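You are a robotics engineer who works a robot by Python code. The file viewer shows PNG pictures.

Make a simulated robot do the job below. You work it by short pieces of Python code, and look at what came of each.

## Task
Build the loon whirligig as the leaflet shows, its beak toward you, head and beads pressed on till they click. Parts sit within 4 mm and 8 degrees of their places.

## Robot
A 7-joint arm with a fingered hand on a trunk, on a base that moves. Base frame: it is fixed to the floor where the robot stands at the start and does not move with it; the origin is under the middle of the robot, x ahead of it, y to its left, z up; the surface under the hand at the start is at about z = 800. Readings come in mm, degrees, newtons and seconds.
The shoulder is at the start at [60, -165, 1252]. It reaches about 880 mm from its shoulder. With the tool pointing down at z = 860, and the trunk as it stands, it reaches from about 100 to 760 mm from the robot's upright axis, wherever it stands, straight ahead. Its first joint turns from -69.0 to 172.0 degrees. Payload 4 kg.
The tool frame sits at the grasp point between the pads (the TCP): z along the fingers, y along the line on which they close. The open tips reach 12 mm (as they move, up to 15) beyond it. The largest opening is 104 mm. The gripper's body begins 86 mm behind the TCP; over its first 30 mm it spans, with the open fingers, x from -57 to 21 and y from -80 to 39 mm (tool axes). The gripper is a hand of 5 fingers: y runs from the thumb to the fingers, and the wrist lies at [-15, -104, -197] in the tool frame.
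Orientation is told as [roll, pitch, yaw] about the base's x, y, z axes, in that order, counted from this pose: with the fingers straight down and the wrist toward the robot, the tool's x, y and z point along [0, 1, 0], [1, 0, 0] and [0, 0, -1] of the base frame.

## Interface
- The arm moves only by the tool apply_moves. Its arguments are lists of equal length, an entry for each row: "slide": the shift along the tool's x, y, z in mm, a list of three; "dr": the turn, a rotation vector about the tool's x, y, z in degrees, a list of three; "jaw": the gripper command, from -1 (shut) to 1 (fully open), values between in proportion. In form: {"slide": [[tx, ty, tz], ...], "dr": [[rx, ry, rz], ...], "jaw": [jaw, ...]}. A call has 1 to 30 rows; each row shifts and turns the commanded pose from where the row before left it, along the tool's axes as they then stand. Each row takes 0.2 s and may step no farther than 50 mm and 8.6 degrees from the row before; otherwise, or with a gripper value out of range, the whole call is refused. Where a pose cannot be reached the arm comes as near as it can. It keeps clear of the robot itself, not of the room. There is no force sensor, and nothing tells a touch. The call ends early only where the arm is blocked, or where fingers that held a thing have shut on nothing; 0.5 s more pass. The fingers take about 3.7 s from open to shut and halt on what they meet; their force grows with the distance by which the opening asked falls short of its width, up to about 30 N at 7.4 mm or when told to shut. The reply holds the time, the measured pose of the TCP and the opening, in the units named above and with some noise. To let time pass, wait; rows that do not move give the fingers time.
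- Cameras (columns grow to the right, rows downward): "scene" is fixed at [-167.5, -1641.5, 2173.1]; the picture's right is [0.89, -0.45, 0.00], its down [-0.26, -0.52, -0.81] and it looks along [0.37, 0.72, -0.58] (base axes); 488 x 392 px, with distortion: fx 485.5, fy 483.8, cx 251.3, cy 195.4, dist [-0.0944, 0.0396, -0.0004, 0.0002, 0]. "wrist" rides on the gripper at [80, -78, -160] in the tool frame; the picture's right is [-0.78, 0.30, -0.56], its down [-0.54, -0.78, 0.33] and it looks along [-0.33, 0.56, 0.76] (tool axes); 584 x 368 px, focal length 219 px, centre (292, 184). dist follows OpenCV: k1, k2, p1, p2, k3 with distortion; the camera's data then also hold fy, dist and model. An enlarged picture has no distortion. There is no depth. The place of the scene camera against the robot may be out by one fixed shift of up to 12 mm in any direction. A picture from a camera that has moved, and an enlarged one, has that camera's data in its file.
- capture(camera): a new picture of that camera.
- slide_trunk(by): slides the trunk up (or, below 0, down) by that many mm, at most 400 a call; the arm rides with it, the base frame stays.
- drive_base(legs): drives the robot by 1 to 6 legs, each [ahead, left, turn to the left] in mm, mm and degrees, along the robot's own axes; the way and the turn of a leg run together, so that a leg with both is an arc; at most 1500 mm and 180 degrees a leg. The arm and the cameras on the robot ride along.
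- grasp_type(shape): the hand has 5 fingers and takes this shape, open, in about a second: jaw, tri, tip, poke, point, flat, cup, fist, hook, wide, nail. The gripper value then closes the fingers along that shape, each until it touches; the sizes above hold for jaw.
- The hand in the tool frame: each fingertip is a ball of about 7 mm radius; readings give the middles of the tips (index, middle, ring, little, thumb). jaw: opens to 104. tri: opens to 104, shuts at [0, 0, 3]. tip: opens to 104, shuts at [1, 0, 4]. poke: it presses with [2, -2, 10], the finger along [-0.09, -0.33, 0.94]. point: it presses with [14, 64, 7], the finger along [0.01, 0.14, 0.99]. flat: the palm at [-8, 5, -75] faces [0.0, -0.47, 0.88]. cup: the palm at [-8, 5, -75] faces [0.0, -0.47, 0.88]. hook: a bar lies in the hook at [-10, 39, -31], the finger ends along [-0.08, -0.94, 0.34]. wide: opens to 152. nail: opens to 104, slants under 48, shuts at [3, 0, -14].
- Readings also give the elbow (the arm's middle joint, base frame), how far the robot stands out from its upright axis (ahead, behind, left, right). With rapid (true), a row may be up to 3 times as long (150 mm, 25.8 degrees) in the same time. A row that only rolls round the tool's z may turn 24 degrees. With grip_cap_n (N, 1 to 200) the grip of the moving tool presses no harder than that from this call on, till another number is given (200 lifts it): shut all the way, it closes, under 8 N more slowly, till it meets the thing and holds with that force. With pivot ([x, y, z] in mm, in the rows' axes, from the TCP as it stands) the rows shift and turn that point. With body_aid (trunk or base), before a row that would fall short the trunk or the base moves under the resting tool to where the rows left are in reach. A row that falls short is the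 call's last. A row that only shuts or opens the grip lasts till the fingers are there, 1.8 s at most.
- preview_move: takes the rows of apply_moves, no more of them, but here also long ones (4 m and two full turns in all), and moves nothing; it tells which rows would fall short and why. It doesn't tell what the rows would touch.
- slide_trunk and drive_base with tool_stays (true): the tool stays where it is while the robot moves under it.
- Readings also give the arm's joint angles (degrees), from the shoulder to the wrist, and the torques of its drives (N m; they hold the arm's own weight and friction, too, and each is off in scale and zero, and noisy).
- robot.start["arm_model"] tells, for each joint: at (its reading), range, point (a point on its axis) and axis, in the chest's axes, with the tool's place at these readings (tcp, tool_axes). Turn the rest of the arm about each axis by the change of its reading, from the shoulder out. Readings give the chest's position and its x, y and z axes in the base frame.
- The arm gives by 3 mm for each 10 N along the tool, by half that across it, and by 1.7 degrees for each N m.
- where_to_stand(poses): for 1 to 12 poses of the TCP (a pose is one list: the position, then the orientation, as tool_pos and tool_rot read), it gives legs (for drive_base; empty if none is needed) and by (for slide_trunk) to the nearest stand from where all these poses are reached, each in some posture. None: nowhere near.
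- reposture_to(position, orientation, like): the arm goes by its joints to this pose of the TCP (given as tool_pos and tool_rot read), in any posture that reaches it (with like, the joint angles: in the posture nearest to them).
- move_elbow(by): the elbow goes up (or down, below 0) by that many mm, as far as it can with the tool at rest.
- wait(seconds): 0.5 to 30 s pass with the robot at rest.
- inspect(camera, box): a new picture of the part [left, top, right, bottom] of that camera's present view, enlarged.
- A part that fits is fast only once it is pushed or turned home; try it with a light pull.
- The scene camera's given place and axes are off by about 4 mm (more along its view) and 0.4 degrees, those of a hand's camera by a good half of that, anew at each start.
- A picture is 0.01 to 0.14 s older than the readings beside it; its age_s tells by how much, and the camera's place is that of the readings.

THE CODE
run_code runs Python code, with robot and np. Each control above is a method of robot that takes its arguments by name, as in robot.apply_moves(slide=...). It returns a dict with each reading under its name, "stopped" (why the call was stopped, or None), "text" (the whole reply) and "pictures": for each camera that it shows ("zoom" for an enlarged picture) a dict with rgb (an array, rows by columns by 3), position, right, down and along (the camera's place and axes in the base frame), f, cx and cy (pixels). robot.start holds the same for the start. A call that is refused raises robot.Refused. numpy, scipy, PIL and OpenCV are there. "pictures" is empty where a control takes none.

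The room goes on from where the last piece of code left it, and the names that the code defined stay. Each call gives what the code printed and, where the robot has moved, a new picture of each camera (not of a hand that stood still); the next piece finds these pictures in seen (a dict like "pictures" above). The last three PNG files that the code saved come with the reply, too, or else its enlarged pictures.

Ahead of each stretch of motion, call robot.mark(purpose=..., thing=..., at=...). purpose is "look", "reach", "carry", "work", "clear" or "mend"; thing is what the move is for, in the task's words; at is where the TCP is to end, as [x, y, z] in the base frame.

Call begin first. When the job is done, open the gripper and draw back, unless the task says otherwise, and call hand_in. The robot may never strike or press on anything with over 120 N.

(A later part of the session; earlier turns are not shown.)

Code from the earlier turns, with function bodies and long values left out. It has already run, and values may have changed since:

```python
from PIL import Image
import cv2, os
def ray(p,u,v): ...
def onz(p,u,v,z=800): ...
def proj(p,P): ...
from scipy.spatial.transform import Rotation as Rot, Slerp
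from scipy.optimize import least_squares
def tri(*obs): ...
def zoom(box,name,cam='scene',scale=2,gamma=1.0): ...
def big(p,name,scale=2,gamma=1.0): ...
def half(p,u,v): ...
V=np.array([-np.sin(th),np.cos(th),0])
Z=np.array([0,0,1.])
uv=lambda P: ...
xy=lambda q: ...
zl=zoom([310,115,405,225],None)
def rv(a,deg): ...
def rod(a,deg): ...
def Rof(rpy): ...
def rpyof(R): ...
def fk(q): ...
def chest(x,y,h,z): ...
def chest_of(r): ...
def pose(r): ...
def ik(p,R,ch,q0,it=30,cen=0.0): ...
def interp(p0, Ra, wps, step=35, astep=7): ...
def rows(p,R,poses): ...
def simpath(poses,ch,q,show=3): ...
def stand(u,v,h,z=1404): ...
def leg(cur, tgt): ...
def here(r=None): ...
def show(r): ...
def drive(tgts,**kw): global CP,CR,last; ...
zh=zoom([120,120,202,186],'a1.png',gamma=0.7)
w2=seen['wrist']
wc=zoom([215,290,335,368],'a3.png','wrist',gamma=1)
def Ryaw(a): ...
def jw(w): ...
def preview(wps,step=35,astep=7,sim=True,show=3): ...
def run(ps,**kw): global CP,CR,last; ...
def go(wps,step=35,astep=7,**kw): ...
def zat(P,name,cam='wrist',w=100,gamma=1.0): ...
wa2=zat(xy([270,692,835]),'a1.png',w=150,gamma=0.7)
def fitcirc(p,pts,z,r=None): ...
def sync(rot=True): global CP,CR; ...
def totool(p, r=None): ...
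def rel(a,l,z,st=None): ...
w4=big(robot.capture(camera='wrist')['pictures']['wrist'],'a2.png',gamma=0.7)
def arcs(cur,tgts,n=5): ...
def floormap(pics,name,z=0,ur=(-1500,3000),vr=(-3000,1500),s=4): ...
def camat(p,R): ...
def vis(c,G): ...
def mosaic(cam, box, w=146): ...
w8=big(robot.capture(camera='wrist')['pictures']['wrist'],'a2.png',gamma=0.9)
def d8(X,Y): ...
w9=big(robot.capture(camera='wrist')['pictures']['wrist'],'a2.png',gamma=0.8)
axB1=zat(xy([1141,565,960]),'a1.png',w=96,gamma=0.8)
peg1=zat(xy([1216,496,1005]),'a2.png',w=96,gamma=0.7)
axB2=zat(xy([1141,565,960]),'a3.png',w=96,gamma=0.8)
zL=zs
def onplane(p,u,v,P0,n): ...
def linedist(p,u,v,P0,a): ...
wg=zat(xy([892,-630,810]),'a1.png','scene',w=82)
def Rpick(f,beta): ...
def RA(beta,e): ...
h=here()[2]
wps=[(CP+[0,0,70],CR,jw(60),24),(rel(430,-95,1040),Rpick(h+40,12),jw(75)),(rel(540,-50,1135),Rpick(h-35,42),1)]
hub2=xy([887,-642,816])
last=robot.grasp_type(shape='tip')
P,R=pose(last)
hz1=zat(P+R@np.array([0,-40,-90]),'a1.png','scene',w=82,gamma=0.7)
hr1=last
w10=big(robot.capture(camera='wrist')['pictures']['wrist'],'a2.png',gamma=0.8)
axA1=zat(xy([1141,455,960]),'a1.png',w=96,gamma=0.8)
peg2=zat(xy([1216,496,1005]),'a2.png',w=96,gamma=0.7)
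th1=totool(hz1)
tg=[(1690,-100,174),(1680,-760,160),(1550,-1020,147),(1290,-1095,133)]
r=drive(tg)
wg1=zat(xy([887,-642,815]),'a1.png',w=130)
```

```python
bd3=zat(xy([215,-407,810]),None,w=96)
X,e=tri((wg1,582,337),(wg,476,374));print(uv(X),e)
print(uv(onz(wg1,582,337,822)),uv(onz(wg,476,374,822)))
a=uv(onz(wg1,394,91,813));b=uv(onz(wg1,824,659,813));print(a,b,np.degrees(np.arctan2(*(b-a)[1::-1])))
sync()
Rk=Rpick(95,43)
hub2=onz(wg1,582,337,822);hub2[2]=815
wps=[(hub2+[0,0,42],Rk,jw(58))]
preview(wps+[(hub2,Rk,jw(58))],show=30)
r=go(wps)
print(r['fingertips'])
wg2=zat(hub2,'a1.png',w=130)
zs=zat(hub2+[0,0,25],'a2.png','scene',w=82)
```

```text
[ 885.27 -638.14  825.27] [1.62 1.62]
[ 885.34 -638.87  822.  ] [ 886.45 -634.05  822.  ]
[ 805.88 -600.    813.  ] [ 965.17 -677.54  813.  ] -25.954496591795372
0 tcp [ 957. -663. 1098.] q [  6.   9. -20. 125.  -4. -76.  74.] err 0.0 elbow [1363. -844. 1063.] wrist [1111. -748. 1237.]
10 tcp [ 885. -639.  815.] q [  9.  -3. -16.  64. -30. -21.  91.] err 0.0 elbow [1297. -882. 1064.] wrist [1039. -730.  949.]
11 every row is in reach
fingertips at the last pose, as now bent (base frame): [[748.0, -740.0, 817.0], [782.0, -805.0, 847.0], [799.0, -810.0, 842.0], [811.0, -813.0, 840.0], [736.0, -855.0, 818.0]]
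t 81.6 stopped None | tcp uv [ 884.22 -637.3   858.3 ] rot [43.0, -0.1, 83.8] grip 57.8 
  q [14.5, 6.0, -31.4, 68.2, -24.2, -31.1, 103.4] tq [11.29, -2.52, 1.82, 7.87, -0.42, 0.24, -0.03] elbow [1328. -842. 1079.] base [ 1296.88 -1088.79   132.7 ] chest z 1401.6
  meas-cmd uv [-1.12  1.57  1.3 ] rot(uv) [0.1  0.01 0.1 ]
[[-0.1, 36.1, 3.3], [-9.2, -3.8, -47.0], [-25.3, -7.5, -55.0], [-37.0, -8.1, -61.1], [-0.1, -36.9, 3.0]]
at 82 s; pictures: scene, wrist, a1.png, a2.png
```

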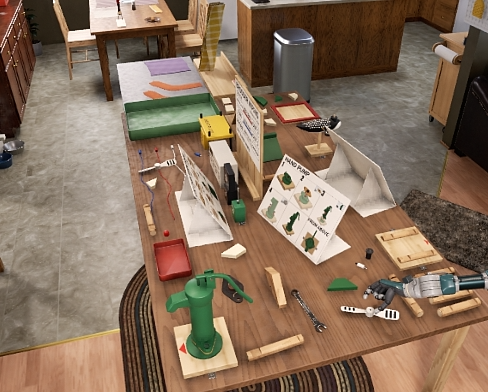

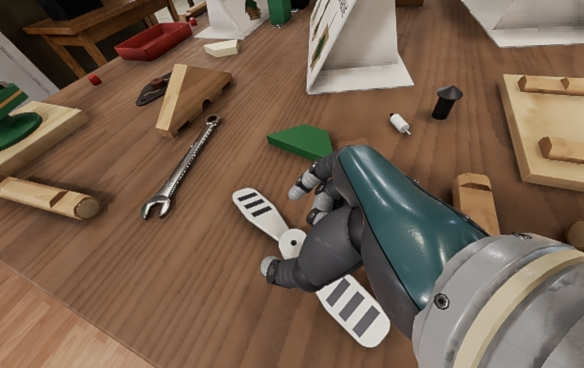

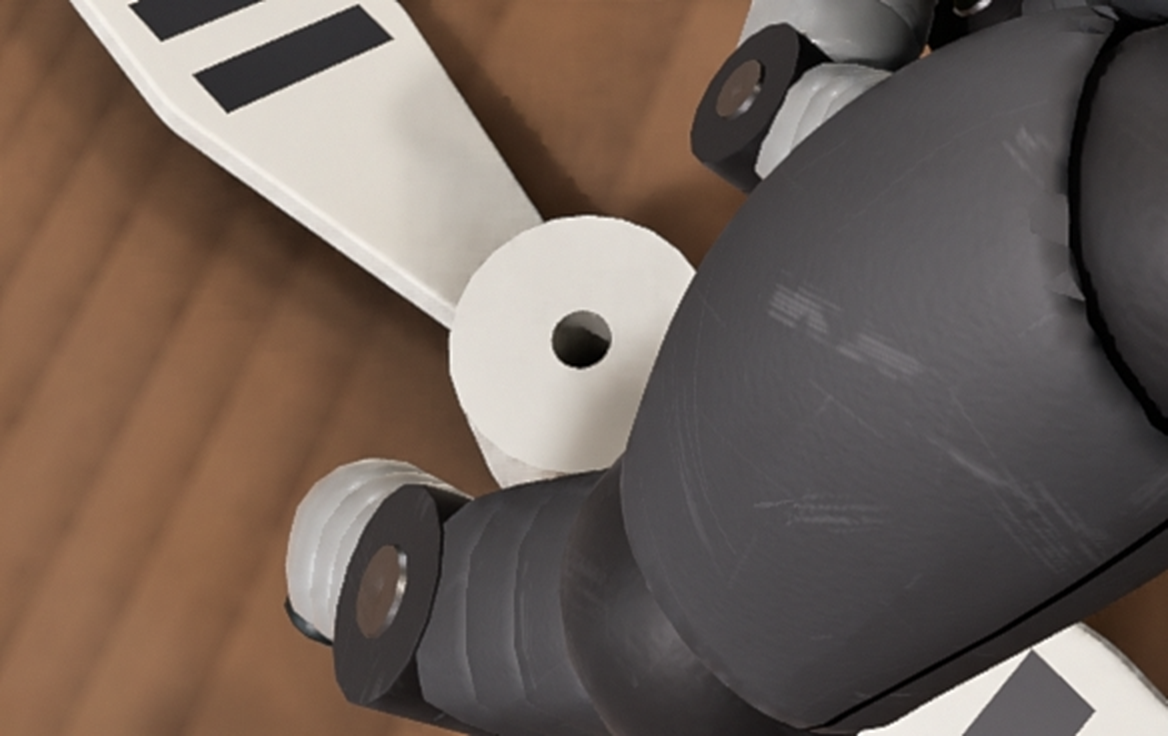

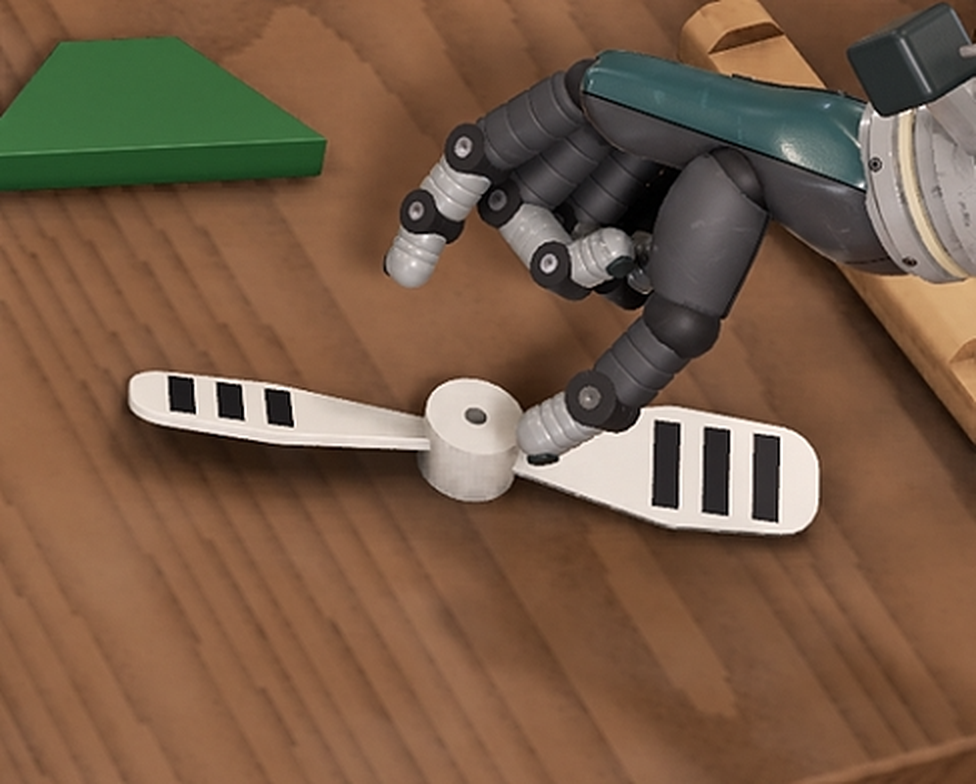

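```python
P,R=pose(last);F=np.array(last['fingertips'])
print('scene tips',proj(zs,P+F[[0,4]]@R.T))
wt=zat(P+R@np.array([0,0,3]),'a1.png',w=200)
print('wrist tips',proj(wt,P+F[[0,4]]@R.T))
X,e=tri((wg1,582,337),(wg2,581,339));print(uv(X),e)
X,e=tri((zs,476,415),(wg2,581,339));print(uv(X),e)
for z in (820,822,824):
    print(uv(onz(wg2,581,339,z)),fitcirc(wg2,[(449,345),(455,302),(482,258),(540,222),(590,214),(650,231),(690,266),(460,400),(490,444),(540,469),(590,471)],z),fitcirc(wg2,[(552,340),(582,310),(611,338),(581,368)],z)[1])
hpre=(last,zs,wt,wg2)
```

```text
scene tips [[421.42 268.35]
 [552.   439.99]]
wrist tips [[651.89 177.03]
 [500.99 608.57]]
[ 887.03 -640.13  828.45] [0.13 0.13]
[ 885.16 -637.46  824.63] [1.37 1.37]
[ 884.62 -637.16  820.  ] (array([ 884.39, -637.09,  820.  ]), np.float64(15.136255685173085), np.float64(0.28018272686941614)) 3.376980354619977
[ 885.16 -637.86  822.  ] (array([ 884.93, -637.79,  822.  ]), np.float64(14.991756824161877), np.float64(0.277507951591069)) 3.344741878678709
[ 885.69 -638.56  824.  ] (array([ 885.47, -638.49,  824.  ]), np.float64(14.847257963151753), np.float64(0.2748331763120806)) 3.312503402737409
at 82 s; pictures: a1.png
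```

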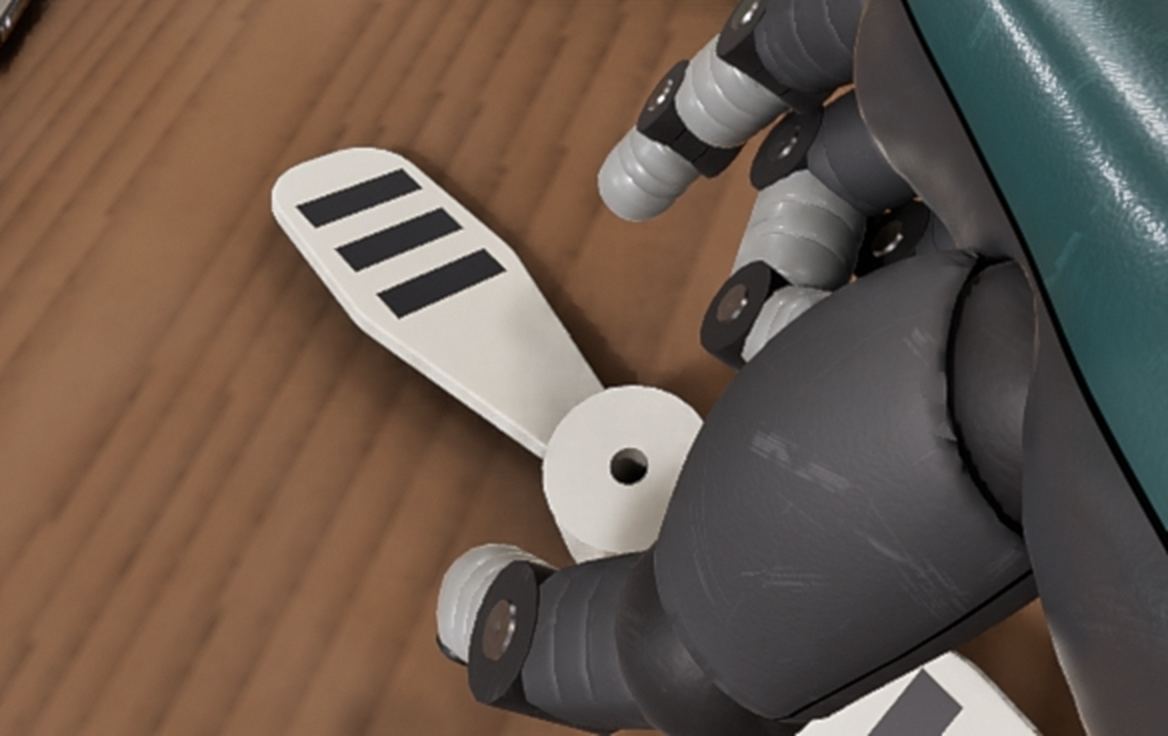

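```python
wh=dict(w2);s=1168/100;wh['f']=w2['f']*s;wh['cx']=(292-205)*s;wh['cy']=(184-256.5)*s+368
OBS={
'beak':[(zh,324,361),(wh,440,686),(wa2,272,175)],
'eye':[(zh,445,320),(wh,671,413),(wa2,613,465)],
'hub1':[(zh,447,531),(wc,594,195),(w4,289,662)],
'peg':[(zL,560,214),d8(734,650),(peg1,759,222),(peg2,459,626)],
'tipB':[(zL,328,271),(axB1,565,430),(axB2,584,432)],
'tipA':[(zL,466,432),(axA1,179,439)],
'ltop':[(zL,453,343),d8(472,320),(w9,1117,66),(w10,162,514)],
'lback':[(zl,180,410),d8(692,552),(axA1,55,104),(w9,795,280)],
'tail':[(zL,105,348),(w9,1088,378),(w10,481,411)],
'hub2':[(zs,476,415),(wg1,582,337),(wg2,581,339)],
}
def isscene(p): return p['position'][2]>2000
def corr(p,d):
    A=np.array([p['right'],p['down'],p['along']]).T;q=dict(p)
    q['position']=np.array(p['position'])+A@d[:3];A=A@Rot.from_rotvec(np.radians(d[3:6])).as_matrix()
    q['right'],q['down'],q['along']=A.T;return q
def tipobs(r,p,i,u,v):
    P,R=pose(r);return (p,u,v,P,R,np.array(r['fingertips'][i]))
TIPS=[tipobs(hr1,hz1,0,250,563),tipobs(hr1,hz1,4,506,582),tipobs(last,zs,0,408,265),tipobs(last,zs,4,540,441),tipobs(last,wt,0,635,184),tipobs(last,wt,4,483,612)]
def bundle(OBS,TIPS,verbose=True):
    names=list(OBS);X0=np.array([tri(*OBS[n])[0] for n in names])
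    keys=sorted({tuple(np.round(o[0]['position'],1)) for n in names for o in OBS[n] if not isscene(o[0])})
    def res(x,det=False):
        ds,dw,tz=x[:6],x[6:12],x[12];X=x[13:13+3*len(names)].reshape(-1,3);dv=x[13+3*len(names):].reshape(-1,6)
        out=[ds/[8,8,8,.4,.4,.4],dw/[2,2,2,.25,.25,.25],[tz/2],(dv/[.7,.7,.7,.12,.12,.12]).ravel()]
        def one(p,u,v,Y,n,tip=False):
            if isscene(p): q=corr(p,ds)
            else:
                q=corr(p,dw)
                if not tip:q=corr(q,dv[keys.index(tuple(np.round(p['position'],1)))])
            e=(proj(q,Y)[0]-[u,v]);dist=(Y-q['position'])@q['along'];mm=dist/q['f']
            if det:print(n,'S' if isscene(p) else 'W',e*mm)
            return e*mm/np.hypot(1.2*mm,0.7 if tip else 0.25)
        for n,Y in zip(names,X):
            for p,u,v in OBS[n]: out.append(one(p,u,v,Y,n))
        for p,u,v,P,R,F in TIPS: out.append(one(p,u,v,P+R@(F+[0,0,tz]),'tip',True))
        return np.concatenate(out)
    x0=np.r_[np.zeros(13),X0.ravel(),np.zeros(6*len(keys))]
    s=least_squares(res,x0);sd=np.sqrt(np.diag(np.linalg.inv(s.jac.T@s.jac)))
    if verbose:
        print('chi2',2*s.cost,len(s.fun)-len(x0));print('scene',s.x[:6],sd[:6]);print('wrist',s.x[6:12],sd[6:12]);print('tz',s.x[12],sd[12])
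        for n,Y in zip(names,s.x[13:13+3*len(names)].reshape(-1,3)):print(n,uv(Y))
        for k,d in zip(keys,s.x[13+3*len(names):].reshape(-1,6)):print(uv(k).round(),d)
    return s.x[:6],s.x[6:12],dict(zip(names,s.x[13:13+3*len(names)].reshape(-1,3)))
DS,DW,LM=bundle(OBS,[])
DS,DW,LM=bundle(OBS,TIPS)
```

```text
chi2 23.261430672039825 34
scene [ 0.45  0.55 -0.81 -0.08 -0.01  0.08] [5.76 5.81 3.42 0.13 0.13 0.1 ]
wrist [ 1.63 -0.79 -0.43 -0.04  0.06  0.16] [0.96 0.89 1.51 0.11 0.1  0.14]
tz -8.310355786104815e-15 2.0
beak [222.63 665.96 856.38]
eye [279.3  676.96 862.81]
hub1 [262.53 562.36 821.26]
peg [1213.34  489.97 1017.04]
tipB [1137.51  569.26  959.8 ]
tipA [1139.23  406.49  959.56]
ltop [1079.26  304.79 1063.36]
lback [1039.12  297.5   801.6 ]
tail [995.23 485.56 982.04]
hub2 [ 885.76 -636.23  819.04]
[  86.  784. 1299.] [ 0.16 -0.39  0.13  0.09  0.04  0.02]
[ 196.  606. 1285.] [ 0.04 -0.02  0.04  0.01  0.01 -0.  ]
[ 244.  589. 1083.] [-0.46 -0.02 -0.11 -0.   -0.06  0.02]
[ 941. -710. 1030.] [-0.13  0.24 -0.06 -0.03 -0.01  0.  ]
[1021. -735. 1302.] [ 0.1  -0.24  0.1   0.07  0.03 -0.  ]
[1221.  576. 1306.] [ 0.47  0.13 -0.05 -0.07 -0.01 -0.06]
[1221.  576. 1306.] [-0.27  0.15 -0.17 -0.04 -0.07  0.  ]
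[1339.  651. 1281.] [ 0.21 -0.65  0.19  0.09  0.    0.01]
[1347.  734.  999.] [-0.09  0.37  0.08 -0.04 -0.02  0.04]
[1348.  737. 1011.] [ 0.16  0.33 -0.2  -0.08  0.09  0.01]
chi2 32.31066691197556 46
scene [ 9.55 -5.03  2.62 -0.22 -0.19  0.03] [3.86 3.69 2.72 0.09 0.09 0.08]
wrist [ 1.79 -0.38  0.63 -0.02  0.01  0.11] [0.81 0.68 1.11 0.11 0.1  0.12]
tz 1.0324678331356691 1.2217249957399094
beak [223.21 666.1  854.6 ]
eye [279.98 677.21 860.98]
hub1 [263.29 562.51 819.52]
peg [1212.94  489.85 1015.96]
tipB [1136.51  568.43  958.67]
tipA [1138.94  406.33  958.55]
ltop [1079.5   304.91 1062.32]
lback [1039.09  297.37  800.96]
tail [995.11 485.22 980.95]
hub2 [ 887.22 -637.82  824.21]
[  86.  784. 1299.] [-0.01 -0.53  0.15  0.13  0.    0.03]
[ 196.  606. 1285.] [ 0.05 -0.01  0.04  0.01  0.01 -0.  ]
[ 244.  589. 1083.] [-0.67  0.28 -0.2  -0.04 -0.08  0.01]
[ 941. -710. 1030.] [-0.05  0.11 -0.03 -0.01 -0.01  0.  ]
[1021. -735. 1302.] [ 0.04 -0.1   0.04  0.03  0.01 -0.  ]
[1221.  576. 1306.] [ 0.34  0.08  0.02 -0.08 -0.02 -0.06]
[1221.  576. 1306.] [-0.27  0.23 -0.15 -0.05 -0.06 -0.01]
[1339.  651. 1281.] [ 0.16 -0.63  0.21  0.09 -0.    0.  ]
[1347.  734.  999.] [-0.1   0.42  0.1  -0.04 -0.02  0.04]
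[1348.  737. 1011.] [ 0.16  0.44 -0.07 -0.07  0.11  0.02]
at 82 s; pictures: none, as the robot has not moved
```

```python
def C(p): return corr(p,DS if isscene(p) else DW)
H=onz(C(wg2),581,339,823);print(uv(H),uv(onz(C(zs),476,415,823)))
H[2]=814
pg=H-Rk@np.array([0,0,3.8]);print(uv(pg))
sync(rot=False)
robot.mark(purpose='reach',thing='first wing',at=pg.tolist())
r=go([(pg+[0,0,8],Rk,jw(50),17),(pg,Rk,jw(46),4),(pg,Rk,jw(46))])
print(r['fingertips'])
wg3=zat(H,'a1.png',w=130)
zs3=zat(H+[0,0,15],'a2.png','scene',w=82)
P,R=pose(last);print(R.T@(onz(C(wg2),581,339,823)-[0,0,9]-P))
```

```text
[ 886.87 -637.19  823.  ] [ 887.83 -636.94  823.  ]
[ 889.45 -636.96  816.78]
t 83.7 stopped None | tcp uv [ 891.59 -635.41  819.7 ] rot [43.0, 0.0, 83.8] grip 45.2 
  q [14.6, 3.1, -27.9, 59.2, -31.1, -23.5, 106.9] tq [12.11, -2.36, 1.32, 7.05, -0.37, 0.35, -0.15] elbow [1315. -851. 1077.] base [ 1296.88 -1088.79   132.7 ] chest z 1401.6
  meas-cmd uv [2.14 1.55 2.92] rot(uv) [0.  0.  0.1]
[[0.2, 30.3, 4.0], [-9.2, -3.8, -47.0], [-25.3, -7.5, -55.0], [-36.4, -8.5, -62.5], [-0.7, -30.9, 3.1]]
[-0.34 -1.35  7.48]
at 84 s; pictures: scene, wrist, a1.png, a2.png
```

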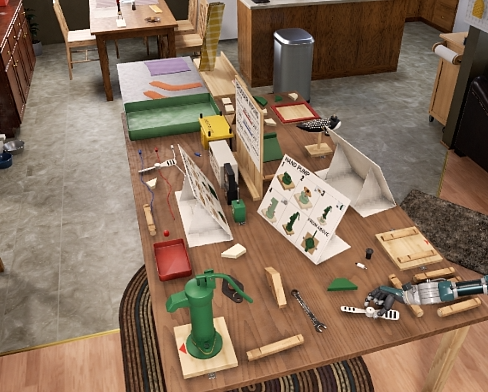

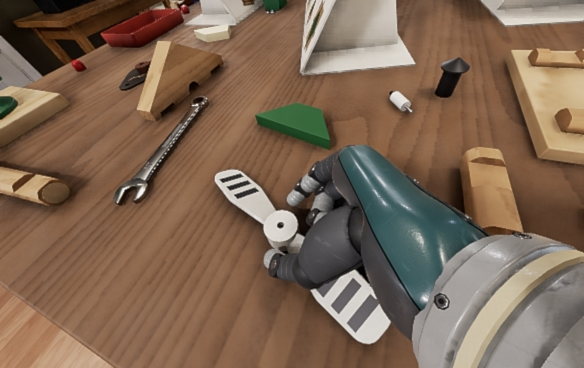

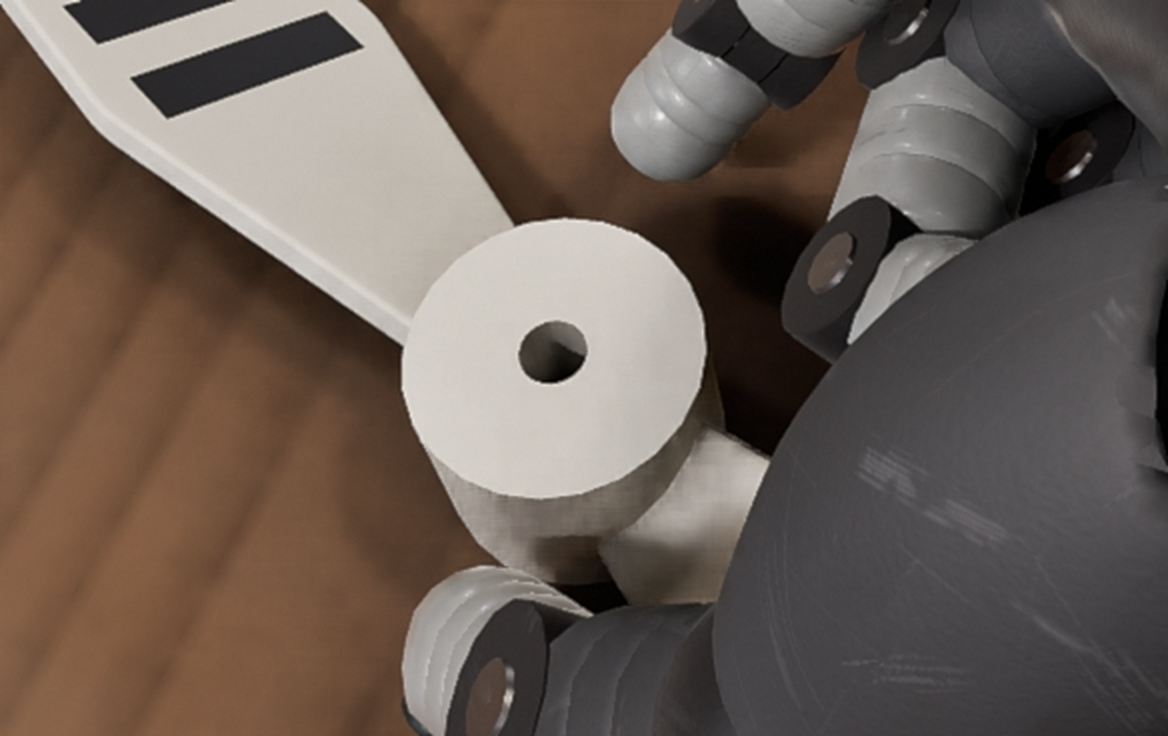

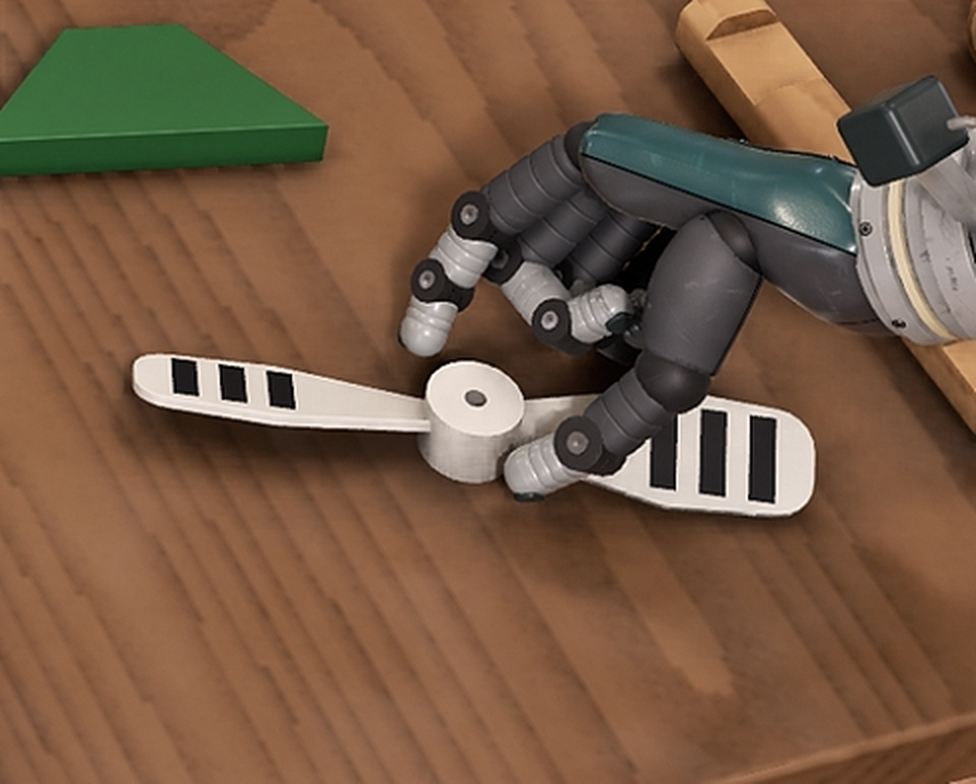

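```python
print(uv(onz(C(wg3),553,352,823)))
sync(rot=False)
r=go([(pg,Rk,jw(42)),(pg,Rk,jw(38)),(pg,Rk,-1)],grip_cap_n=18)
print(r['fingertips'])
wg4=zat(H,'a1.png',w=130);rg4=last
zs4=zat(H+[0,0,15],'a2.png','scene',w=82)
```

```text
[ 888.27 -639.17  823.  ]
t 85.2 stopped None | tcp uv [ 887.96 -636.65  816.6 ] rot [43.0, 0.0, 83.8] grip 27.6 
  q [14.8, 2.3, -27.3, 58.0, -32.4, -22.9, 107.4] tq [12.03, -2.03, 1.13, 7.57, -0.33, 0.32, -0.07] elbow [1310. -854. 1076.] base [ 1296.88 -1088.79   132.7 ] chest z 1401.6
  meas-cmd uv [-1.49  0.31 -0.18] rot(uv) [0.  0.  0.1]
[[-0.5, 17.7, 3.2], [-8.7, -3.9, -54.6], [-25.2, -6.8, -61.8], [-36.7, -6.5, -67.5], [0.3, -19.1, 1.4]]
at 85 s; pictures: scene, wrist, a1.png, a2.png
```

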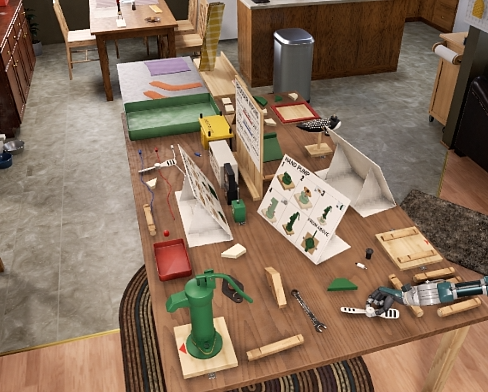

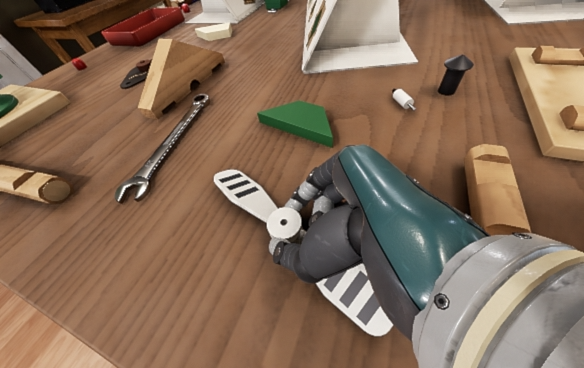

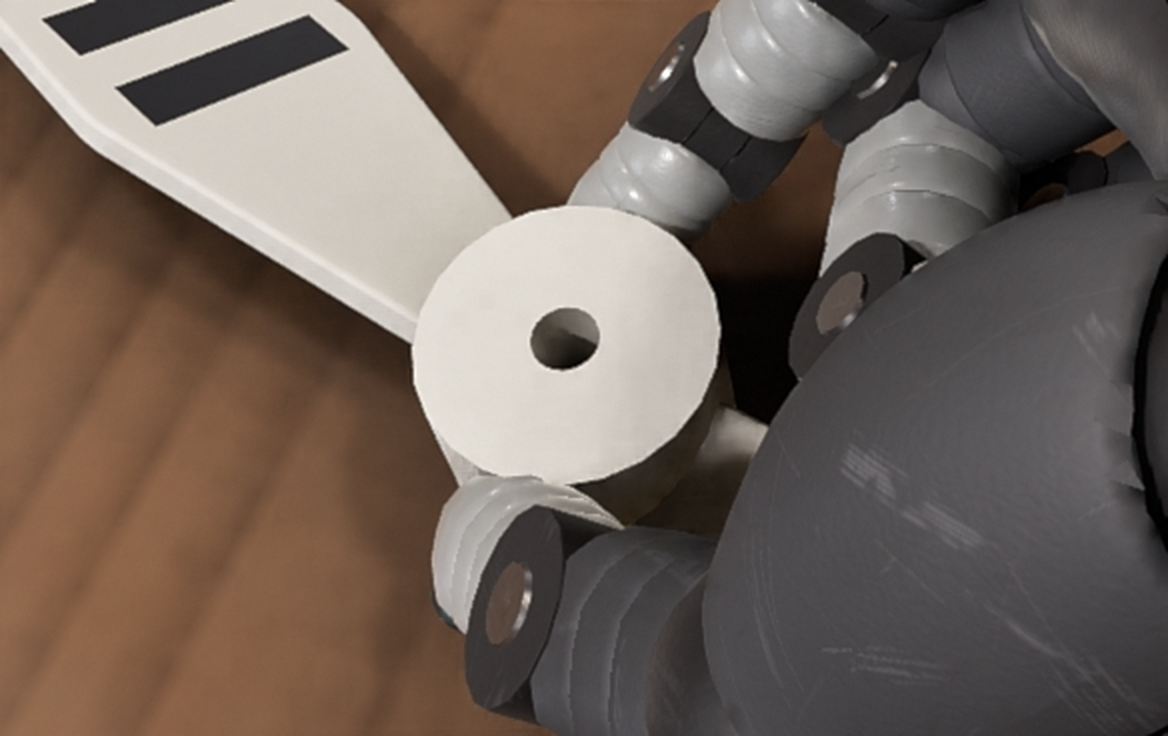

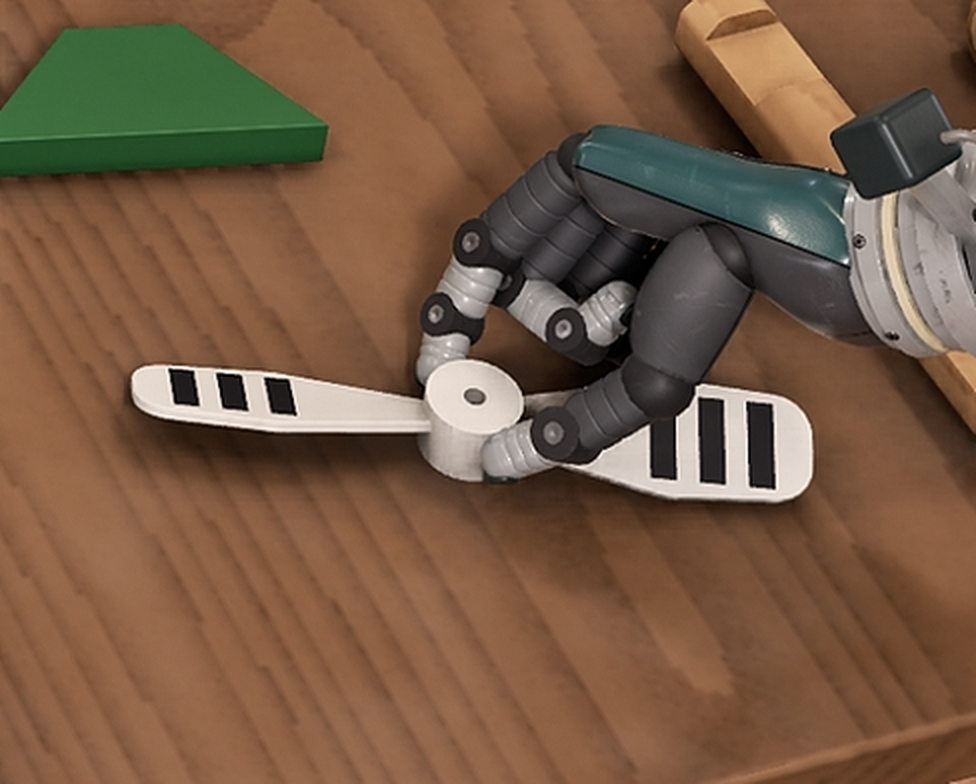

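```python
mW0=mosaic('wrist',[200,160,400,345],w=110)
Image.fromarray(mW0['rgb']).save('a1.png')
def seg(a,b,r1,r2=None,n=6):
    r2=r1 if r2 is None else r2
    return [(*(np.array(a)*(1-t)+np.array(b)*t),r1*(1-t)+r2*t) for t in np.linspace(0,1,n)]
def handmodel(op=30):
    y=op/2+7;k=(op-30)/70
    S=seg((0,y,3),(3,y+9-14*k,-13),8,9)+seg((3,y+9-14*k,-13),(7,38+6*k,-37),9,10)+seg((7,38+6*k,-37),(13,31,-82),10,11)
    S+=seg((0,-y,3),(0,-y-7+12*k,-22),8,10)+seg((0,-y-7+12*k,-22),(3,-30-12*k,-54),10,12)+seg((3,-30-12*k,-54),(5,-27,-91),13,18)
    for x,pip,dip,tip,mcp in [(-8,(36,-30),(6,-28),(-6,-49),(33,-80)),(-28,(32,-38),(3,-35),(-7,-55),(29,-83)),(-46,(22,-50),(0,-45),(-9,-62),(22,-88))]:
        S+=seg((x,*mcp),(x,*pip),11,9)+seg((x,*pip),(x*.92,*dip),9)+seg((x*.92,*dip),(x*.85,*tip),8)
    for x in (9,-8,-26,-43): S+=seg((x,26,-88),(x*.8-3,-45,-118),14,20)
    S+=seg((-15,-55,-132),(-15,-104,-197),36,42)+[(-15,-104,-197,58)]+[(85,-84,-171,26)]+seg((85,-84,-171),(10,-80,-165),10)
    return np.array(S,float)
# leaflet plate corners (corrected)
LT=LM['ltop'];LBo=onz(C(w8),*d8(631,795)[1:],802);LN=onz(C(w8),*d8(186,768)[1:],802);print(uv(LT),uv(LBo),uv(LN))
def dplate(X,O,A,B):
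    a=A-O;b=B-O;d=X-O;s=np.clip(d@a/(a@a),0,1);t=np.clip(d@b/(b@b),0,1);return np.linalg.norm(d-np.outer(s,a)-np.outer(t,b),axis=1)
def clear_leaf(p,R,op=30):
    S=handmodel(op);d=dplate(p+S[:,:3]@R.T,LBo,LT,LN)-S[:,3];i=d.argmin();return round(d[i],1),S[i].round()
tipA=LM['tipA']
for e in (20,30,40,50,60):
    print(e,[clear_leaf(tipA-V*g,RA(43,e)) for g in (40,25,18)])
```

```text
[1079.5   304.91 1062.32] [1227.89  336.12  802.  ] [1305.91  -83.14  802.  ]
20 [(np.float64(-7.6), array([  85.,  -84., -171.,   26.])), (np.float64(-5.3), array([  85.,  -84., -171.,   26.])), (np.float64(-4.2), array([  85.,  -84., -171.,   26.]))]
30 [(np.float64(7.7), array([  85.,  -84., -171.,   26.])), (np.float64(10.0), array([  85.,  -84., -171.,   26.])), (np.float64(11.1), array([  85.,  -84., -171.,   26.]))]
40 [(np.float64(13.3), array([  8.,  37., -46.,  10.])), (np.float64(22.1), array([  9.,  35., -55.,  10.])), (np.float64(24.8), array([  85.,  -84., -171.,   26.]))]
50 [(np.float64(8.0), array([  8.,  37., -46.,  10.])), (np.float64(16.2), array([ 11.,  34., -64.,  11.])), (np.float64(20.5), array([ 11.,  34., -64.,  11.]))]
60 [(np.float64(1.2), array([  9.,  35., -55.,  10.])), (np.float64(10.1), array([ 11.,  34., -64.,  11.])), (np.float64(13.8), array([ 12.,  32., -73.,  11.]))]
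at 85 s; pictures: a1.png
```

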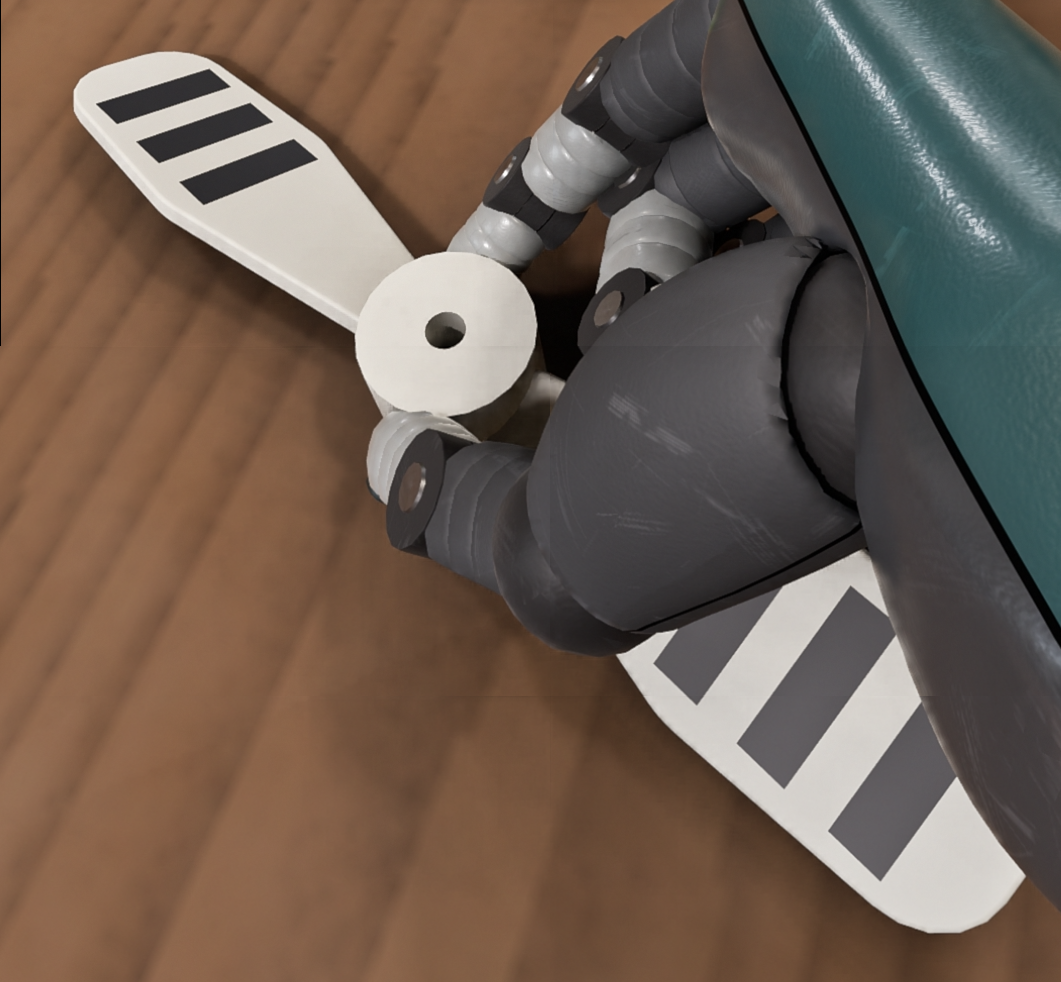

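```python
def subpix(p,pts,w=5):
    g=cv2.cvtColor(p['rgb'],cv2.COLOR_RGB2GRAY)
    return cv2.cornerSubPix(g,np.array(pts,np.float32).reshape(-1,1,2),(w,w),(-1,-1),(3,40,0.01)).reshape(-1,2)+0.5
# wing frame: origin at the outer (top) hole centre, z outward (up), x toward the blade under the hand
def wingpt(g,blade,i,a,b):
    r0,dr,w,s,phi,zc,t=g;c,sn=np.cos(np.radians(phi)),np.sin(np.radians(phi))
    P=np.array([r0+i*dr+a*w/2,b*s*c-t*sn,zc+b*s*sn+t*c]);return P*[blade,blade,1]
ow=[((-1,2,1,1),(96,104)),((-1,2,1,-1),(211,69)),((-1,2,-1,-1),(230,86)),((-1,2,-1,1),(116,124)),((-1,1,1,1),(137,141)),((-1,1,1,-1),(251,103)),((-1,1,-1,-1),(272,121)),((-1,1,-1,1),(159,163)),((-1,0,1,1),(180,182)),((-1,0,1,-1),(295,139)),((-1,0,-1,-1),(317,158)),((-1,0,-1,1),(204,205)),
((1,0,-1,-1),(654,663)),((1,0,1,-1),(696,704)),((1,1,-1,-1),(737,743)),((1,1,1,-1),(784,788)),((1,1,-1,1),(851,587)),((1,2,-1,-1),(829,831)),((1,2,1,-1),(880,881))]
os_=[((-1,2,1,1),(176,403)),((-1,2,1,-1),(169,369)),((-1,2,-1,-1),(193,370)),((-1,2,-1,1),(200,405)),((-1,0,1,1),(272,413)),((-1,0,1,-1),(264,378)),((-1,0,-1,-1),(289,380)),((-1,0,-1,1),(298,415)),((1,2,-1,1),(747,402)),((1,2,1,1),(772,404)),((1,2,-1,-1),(749,486)),((1,2,1,-1),(775,489)),((1,1,-1,1),(698,398)),((1,1,1,-1),(725,484)),((1,0,-1,-1),(651,477)),((1,0,1,-1),(676,479))]
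pw=subpix(mW0,[o[1] for o in ow]);ps_=subpix(zs4,[o[1] for o in os_])
cw,cs=C(mW0),C(zs4)
def edgepts(p,X,N,rad=6):
    # refine: for 3D curve points X with outward image normals from N (3D offset points) find strongest gradient
    g=cv2.GaussianBlur(p['rgb'].astype(np.float32),(0,0),1.0);a=proj(p,X);n=proj(p,N)-a;n/=np.linalg.norm(n,axis=1)[:,None]
    t=np.arange(-rad,rad+.01,.25);S=(a[:,None]+t[None,:,None]*n[:,None]-0.5).astype(np.float32)
    I=cv2.remap(g,S[...,0],S[...,1],cv2.INTER_LINEAR);G=np.linalg.norm(I[:,4:]-I[:,:-4],axis=2);k=G.argmax(1)
    return a+t[2:-2][k][:,None]*n,G.max(1)
def res(x):
    R=Rot.from_rotvec(x[3:6]).as_matrix();o=x[:3];g=x[6:13]
    a=proj(cw,[o+R@wingpt(g,*k[0]) for k in ow])-pw
    b=proj(cs,[o+R@wingpt(g,*k[0]) for k in os_])-ps_+x[13:15]
    return np.r_[a.ravel(),b.ravel(),proj(cw,o)[0]-[445.5,330.5],proj(cs,o)[0]-[475.5,396]+x[13:15],x[13:15]/5]
s=least_squares(res,np.r_[H+[0,0,9],0,0,np.radians(-34),60,15,7,14,25,-11,1.5,0,0]);WG=s.x[6:13]
print(uv(s.x[:3]),Rot.from_rotvec(s.x[3:6]).as_euler('xyz',degrees=True),WG,s.x[13:],np.abs(s.fun).max(),s.fun.std())
print(fitcirc(C(wg4),[(412,352),(421,300),(449,258),(510,218),(570,205),(640,215),(690,248),(717,305),(718,355),(700,410),(640,466),(590,482)],s.x[2]))
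P,R=pose(last)
Wo=R.T@(s.x[:3]-P);WR=R.T@Rot.from_rotvec(s.x[3:6]).as_matrix();print(Wo,WR)
for hh in (20,22,24):
    ang=np.radians(np.arange(0,360,5));c=s.x[:3]+np.c_[15*np.cos(ang),15*np.sin(ang),-hh+0*ang];print(hh,(proj(cs,c)+s.x[13:])[:,1].max())
```

```text
[ 887.43 -636.72  820.7 ] [  0.01  -0.28 -34.17] [ 58.78  14.97   7.96  13.49  24.64 -11.15   2.26] [ 1.84 -6.02] 1.894307065387683 0.5036669951037674
(array([ 887.36, -636.75,  820.7 ]), np.float64(15.18901210937337), np.float64(0.24212993608543165))
[ 3.18 -0.02 -2.63] [[-0.64 -0.34  0.69]
 [-0.47  0.88  0.  ]
 [-0.61 -0.32 -0.73]]
20 476.4490016607102
22 480.6715669025101
24 484.88841870075646
at 85 s; pictures: none, as the robot has not moved
```

```python
AX=xy([-0.012,1,0]);AX/=np.linalg.norm(AX)
stA=(1650,10,150)
Rrel=rv(Z,here()[2]-stA[2])@RA(43,42)
wps=[(CP+[0,0,24],CR,-1,8),(CP+[0,0,110],CR,-1,30),(rel(520,-60,1090),Rrel,-1)]
preview(wps,show=3)
robot.mark(purpose='carry',thing='first wing',at=(tipA+AX*22).tolist())
r=go(wps)
print(r['fingertips'],r['stands out'])
def wingpose(name=None):
    global Wo,WR
    m=mosaic('wrist',[190,140,410,368],w=110);t=totool(C(m))
    keys=[k[0] for k in ow] if not WKEYS else WKEYS
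    M=np.array([wingpt(WG,*k) for k in keys]);o,R=Wo,WR
    for it in range(3):
        pts=subpix(m,proj(t,o+M@R.T)-0.5,w=9 if it==0 else 5)
        s=least_squares(lambda x:(proj(t,o+x[:3]+M@(Rot.from_rotvec(x[3:]).as_matrix()@R).T)-pts).ravel(),np.zeros(6),loss='soft_l1',f_scale=0.5)
        o=o+s.x[:3];R=Rot.from_rotvec(s.x[3:]).as_matrix()@R
    print('wing in tool',o,'axis',R[:,2],'change',o-Wo,Rot.from_matrix(R@WR.T).as_rotvec(degrees=True),'rms',s.fun.std())
    Wo,WR=o,R
    if name:
        im=m['rgb'].copy()
        for u,v in proj(t,np.r_[o+M@R.T,[o]]): cv2.circle(im,(int(u),int(v)),3,(255,0,0),1)
        Image.fromarray(im).save(name)
    return m
WKEYS=None
m=wingpose('a1.png')
```

```text
0 tcp [ 889. -637.  825.] q [ 11.   5. -28.  67. -30. -27. 105.] err 0.0 elbow [1323. -845. 1065.] wrist [1044. -728.  959.]
3 tcp [ 889. -637.  869.] q [ 10.   8. -31.  78. -23. -35. 101.] err 0.0 elbow [1340. -835. 1066.] wrist [1044. -728. 1003.]
6 tcp [ 897. -639.  938.] q [ 10.  12. -33.  93. -22. -48.  95.] err 0.0 elbow [1356. -824. 1068.] wrist [1046. -741. 1070.]
9 tcp [ 918. -645.  973.] q [  9.  14. -38. 101. -35. -56.  88.] err 0.0 elbow [1371. -823. 1069.] wrist [1055. -777. 1092.]
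12 tcp [ 939. -651. 1008.] q [  8.  17. -44. 106. -48. -61.  79.] err 0.0 elbow [1387. -816. 1071.] wrist [1068. -807. 1104.]
15 tcp [ 960. -658. 1043.] q [  8.  21. -50. 111. -59. -65.  70.] err 0.0 elbow [1405. -803. 1077.] wrist [1087. -830. 1108.]
18 tcp [ 981. -664. 1078.] q [  8.  26. -55. 115. -68. -66.  59.] err 0.0 elbow [1426. -786. 1088.] wrist [1111. -844. 1109.]
19 tcp [ 988. -666. 1090.] q [  8.  28. -56. 117. -71. -66.  56.] err 0.0 elbow [1433. -779. 1092.] wrist [1120. -846. 1110.]
20 every row is in reach
fingertips at the last pose, as now bent (base frame): [[828.0, -838.0, 1103.0], [854.0, -893.0, 1117.0], [869.0, -895.0, 1126.0], [879.0, -896.0, 1133.0], [850.0, -851.0, 1075.0]]
t 89.6 stopped None | tcp uv [ 989.35 -665.34 1091.3 ] rot [-47.0, -48.0, 152.3] grip 25.5 
  q [12.9, 28.7, -58.8, 113.1, -67.7, -66.6, 57.9] tq [8.89, 0.04, 4.03, 6.63, -1.17, -0.01, -0.03] elbow [1433. -775. 1106.] base [ 1296.98 -1088.77   132.7 ] chest z 1401.9
  meas-cmd uv [1.01 0.6  1.3 ] rot(uv) [-0.   -0.    0.33]
[[-0.5, 17.7, 3.2], [-8.7, -2.5, -58.9], [-24.9, -4.7, -64.4], [-37.5, -5.3, -71.7], [0.3, -19.1, 1.4]] [544.0, 240.0, 240.0, 390.0]
wing in tool [ 3.72 -0.11 -3.09] axis [ 0.67  0.02 -0.74] change [ 0.54 -0.09 -0.46] [1.02 0.79 0.62] rms 1.3118548858594183
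at 90 s; pictures: scene, wrist, a1.png
```

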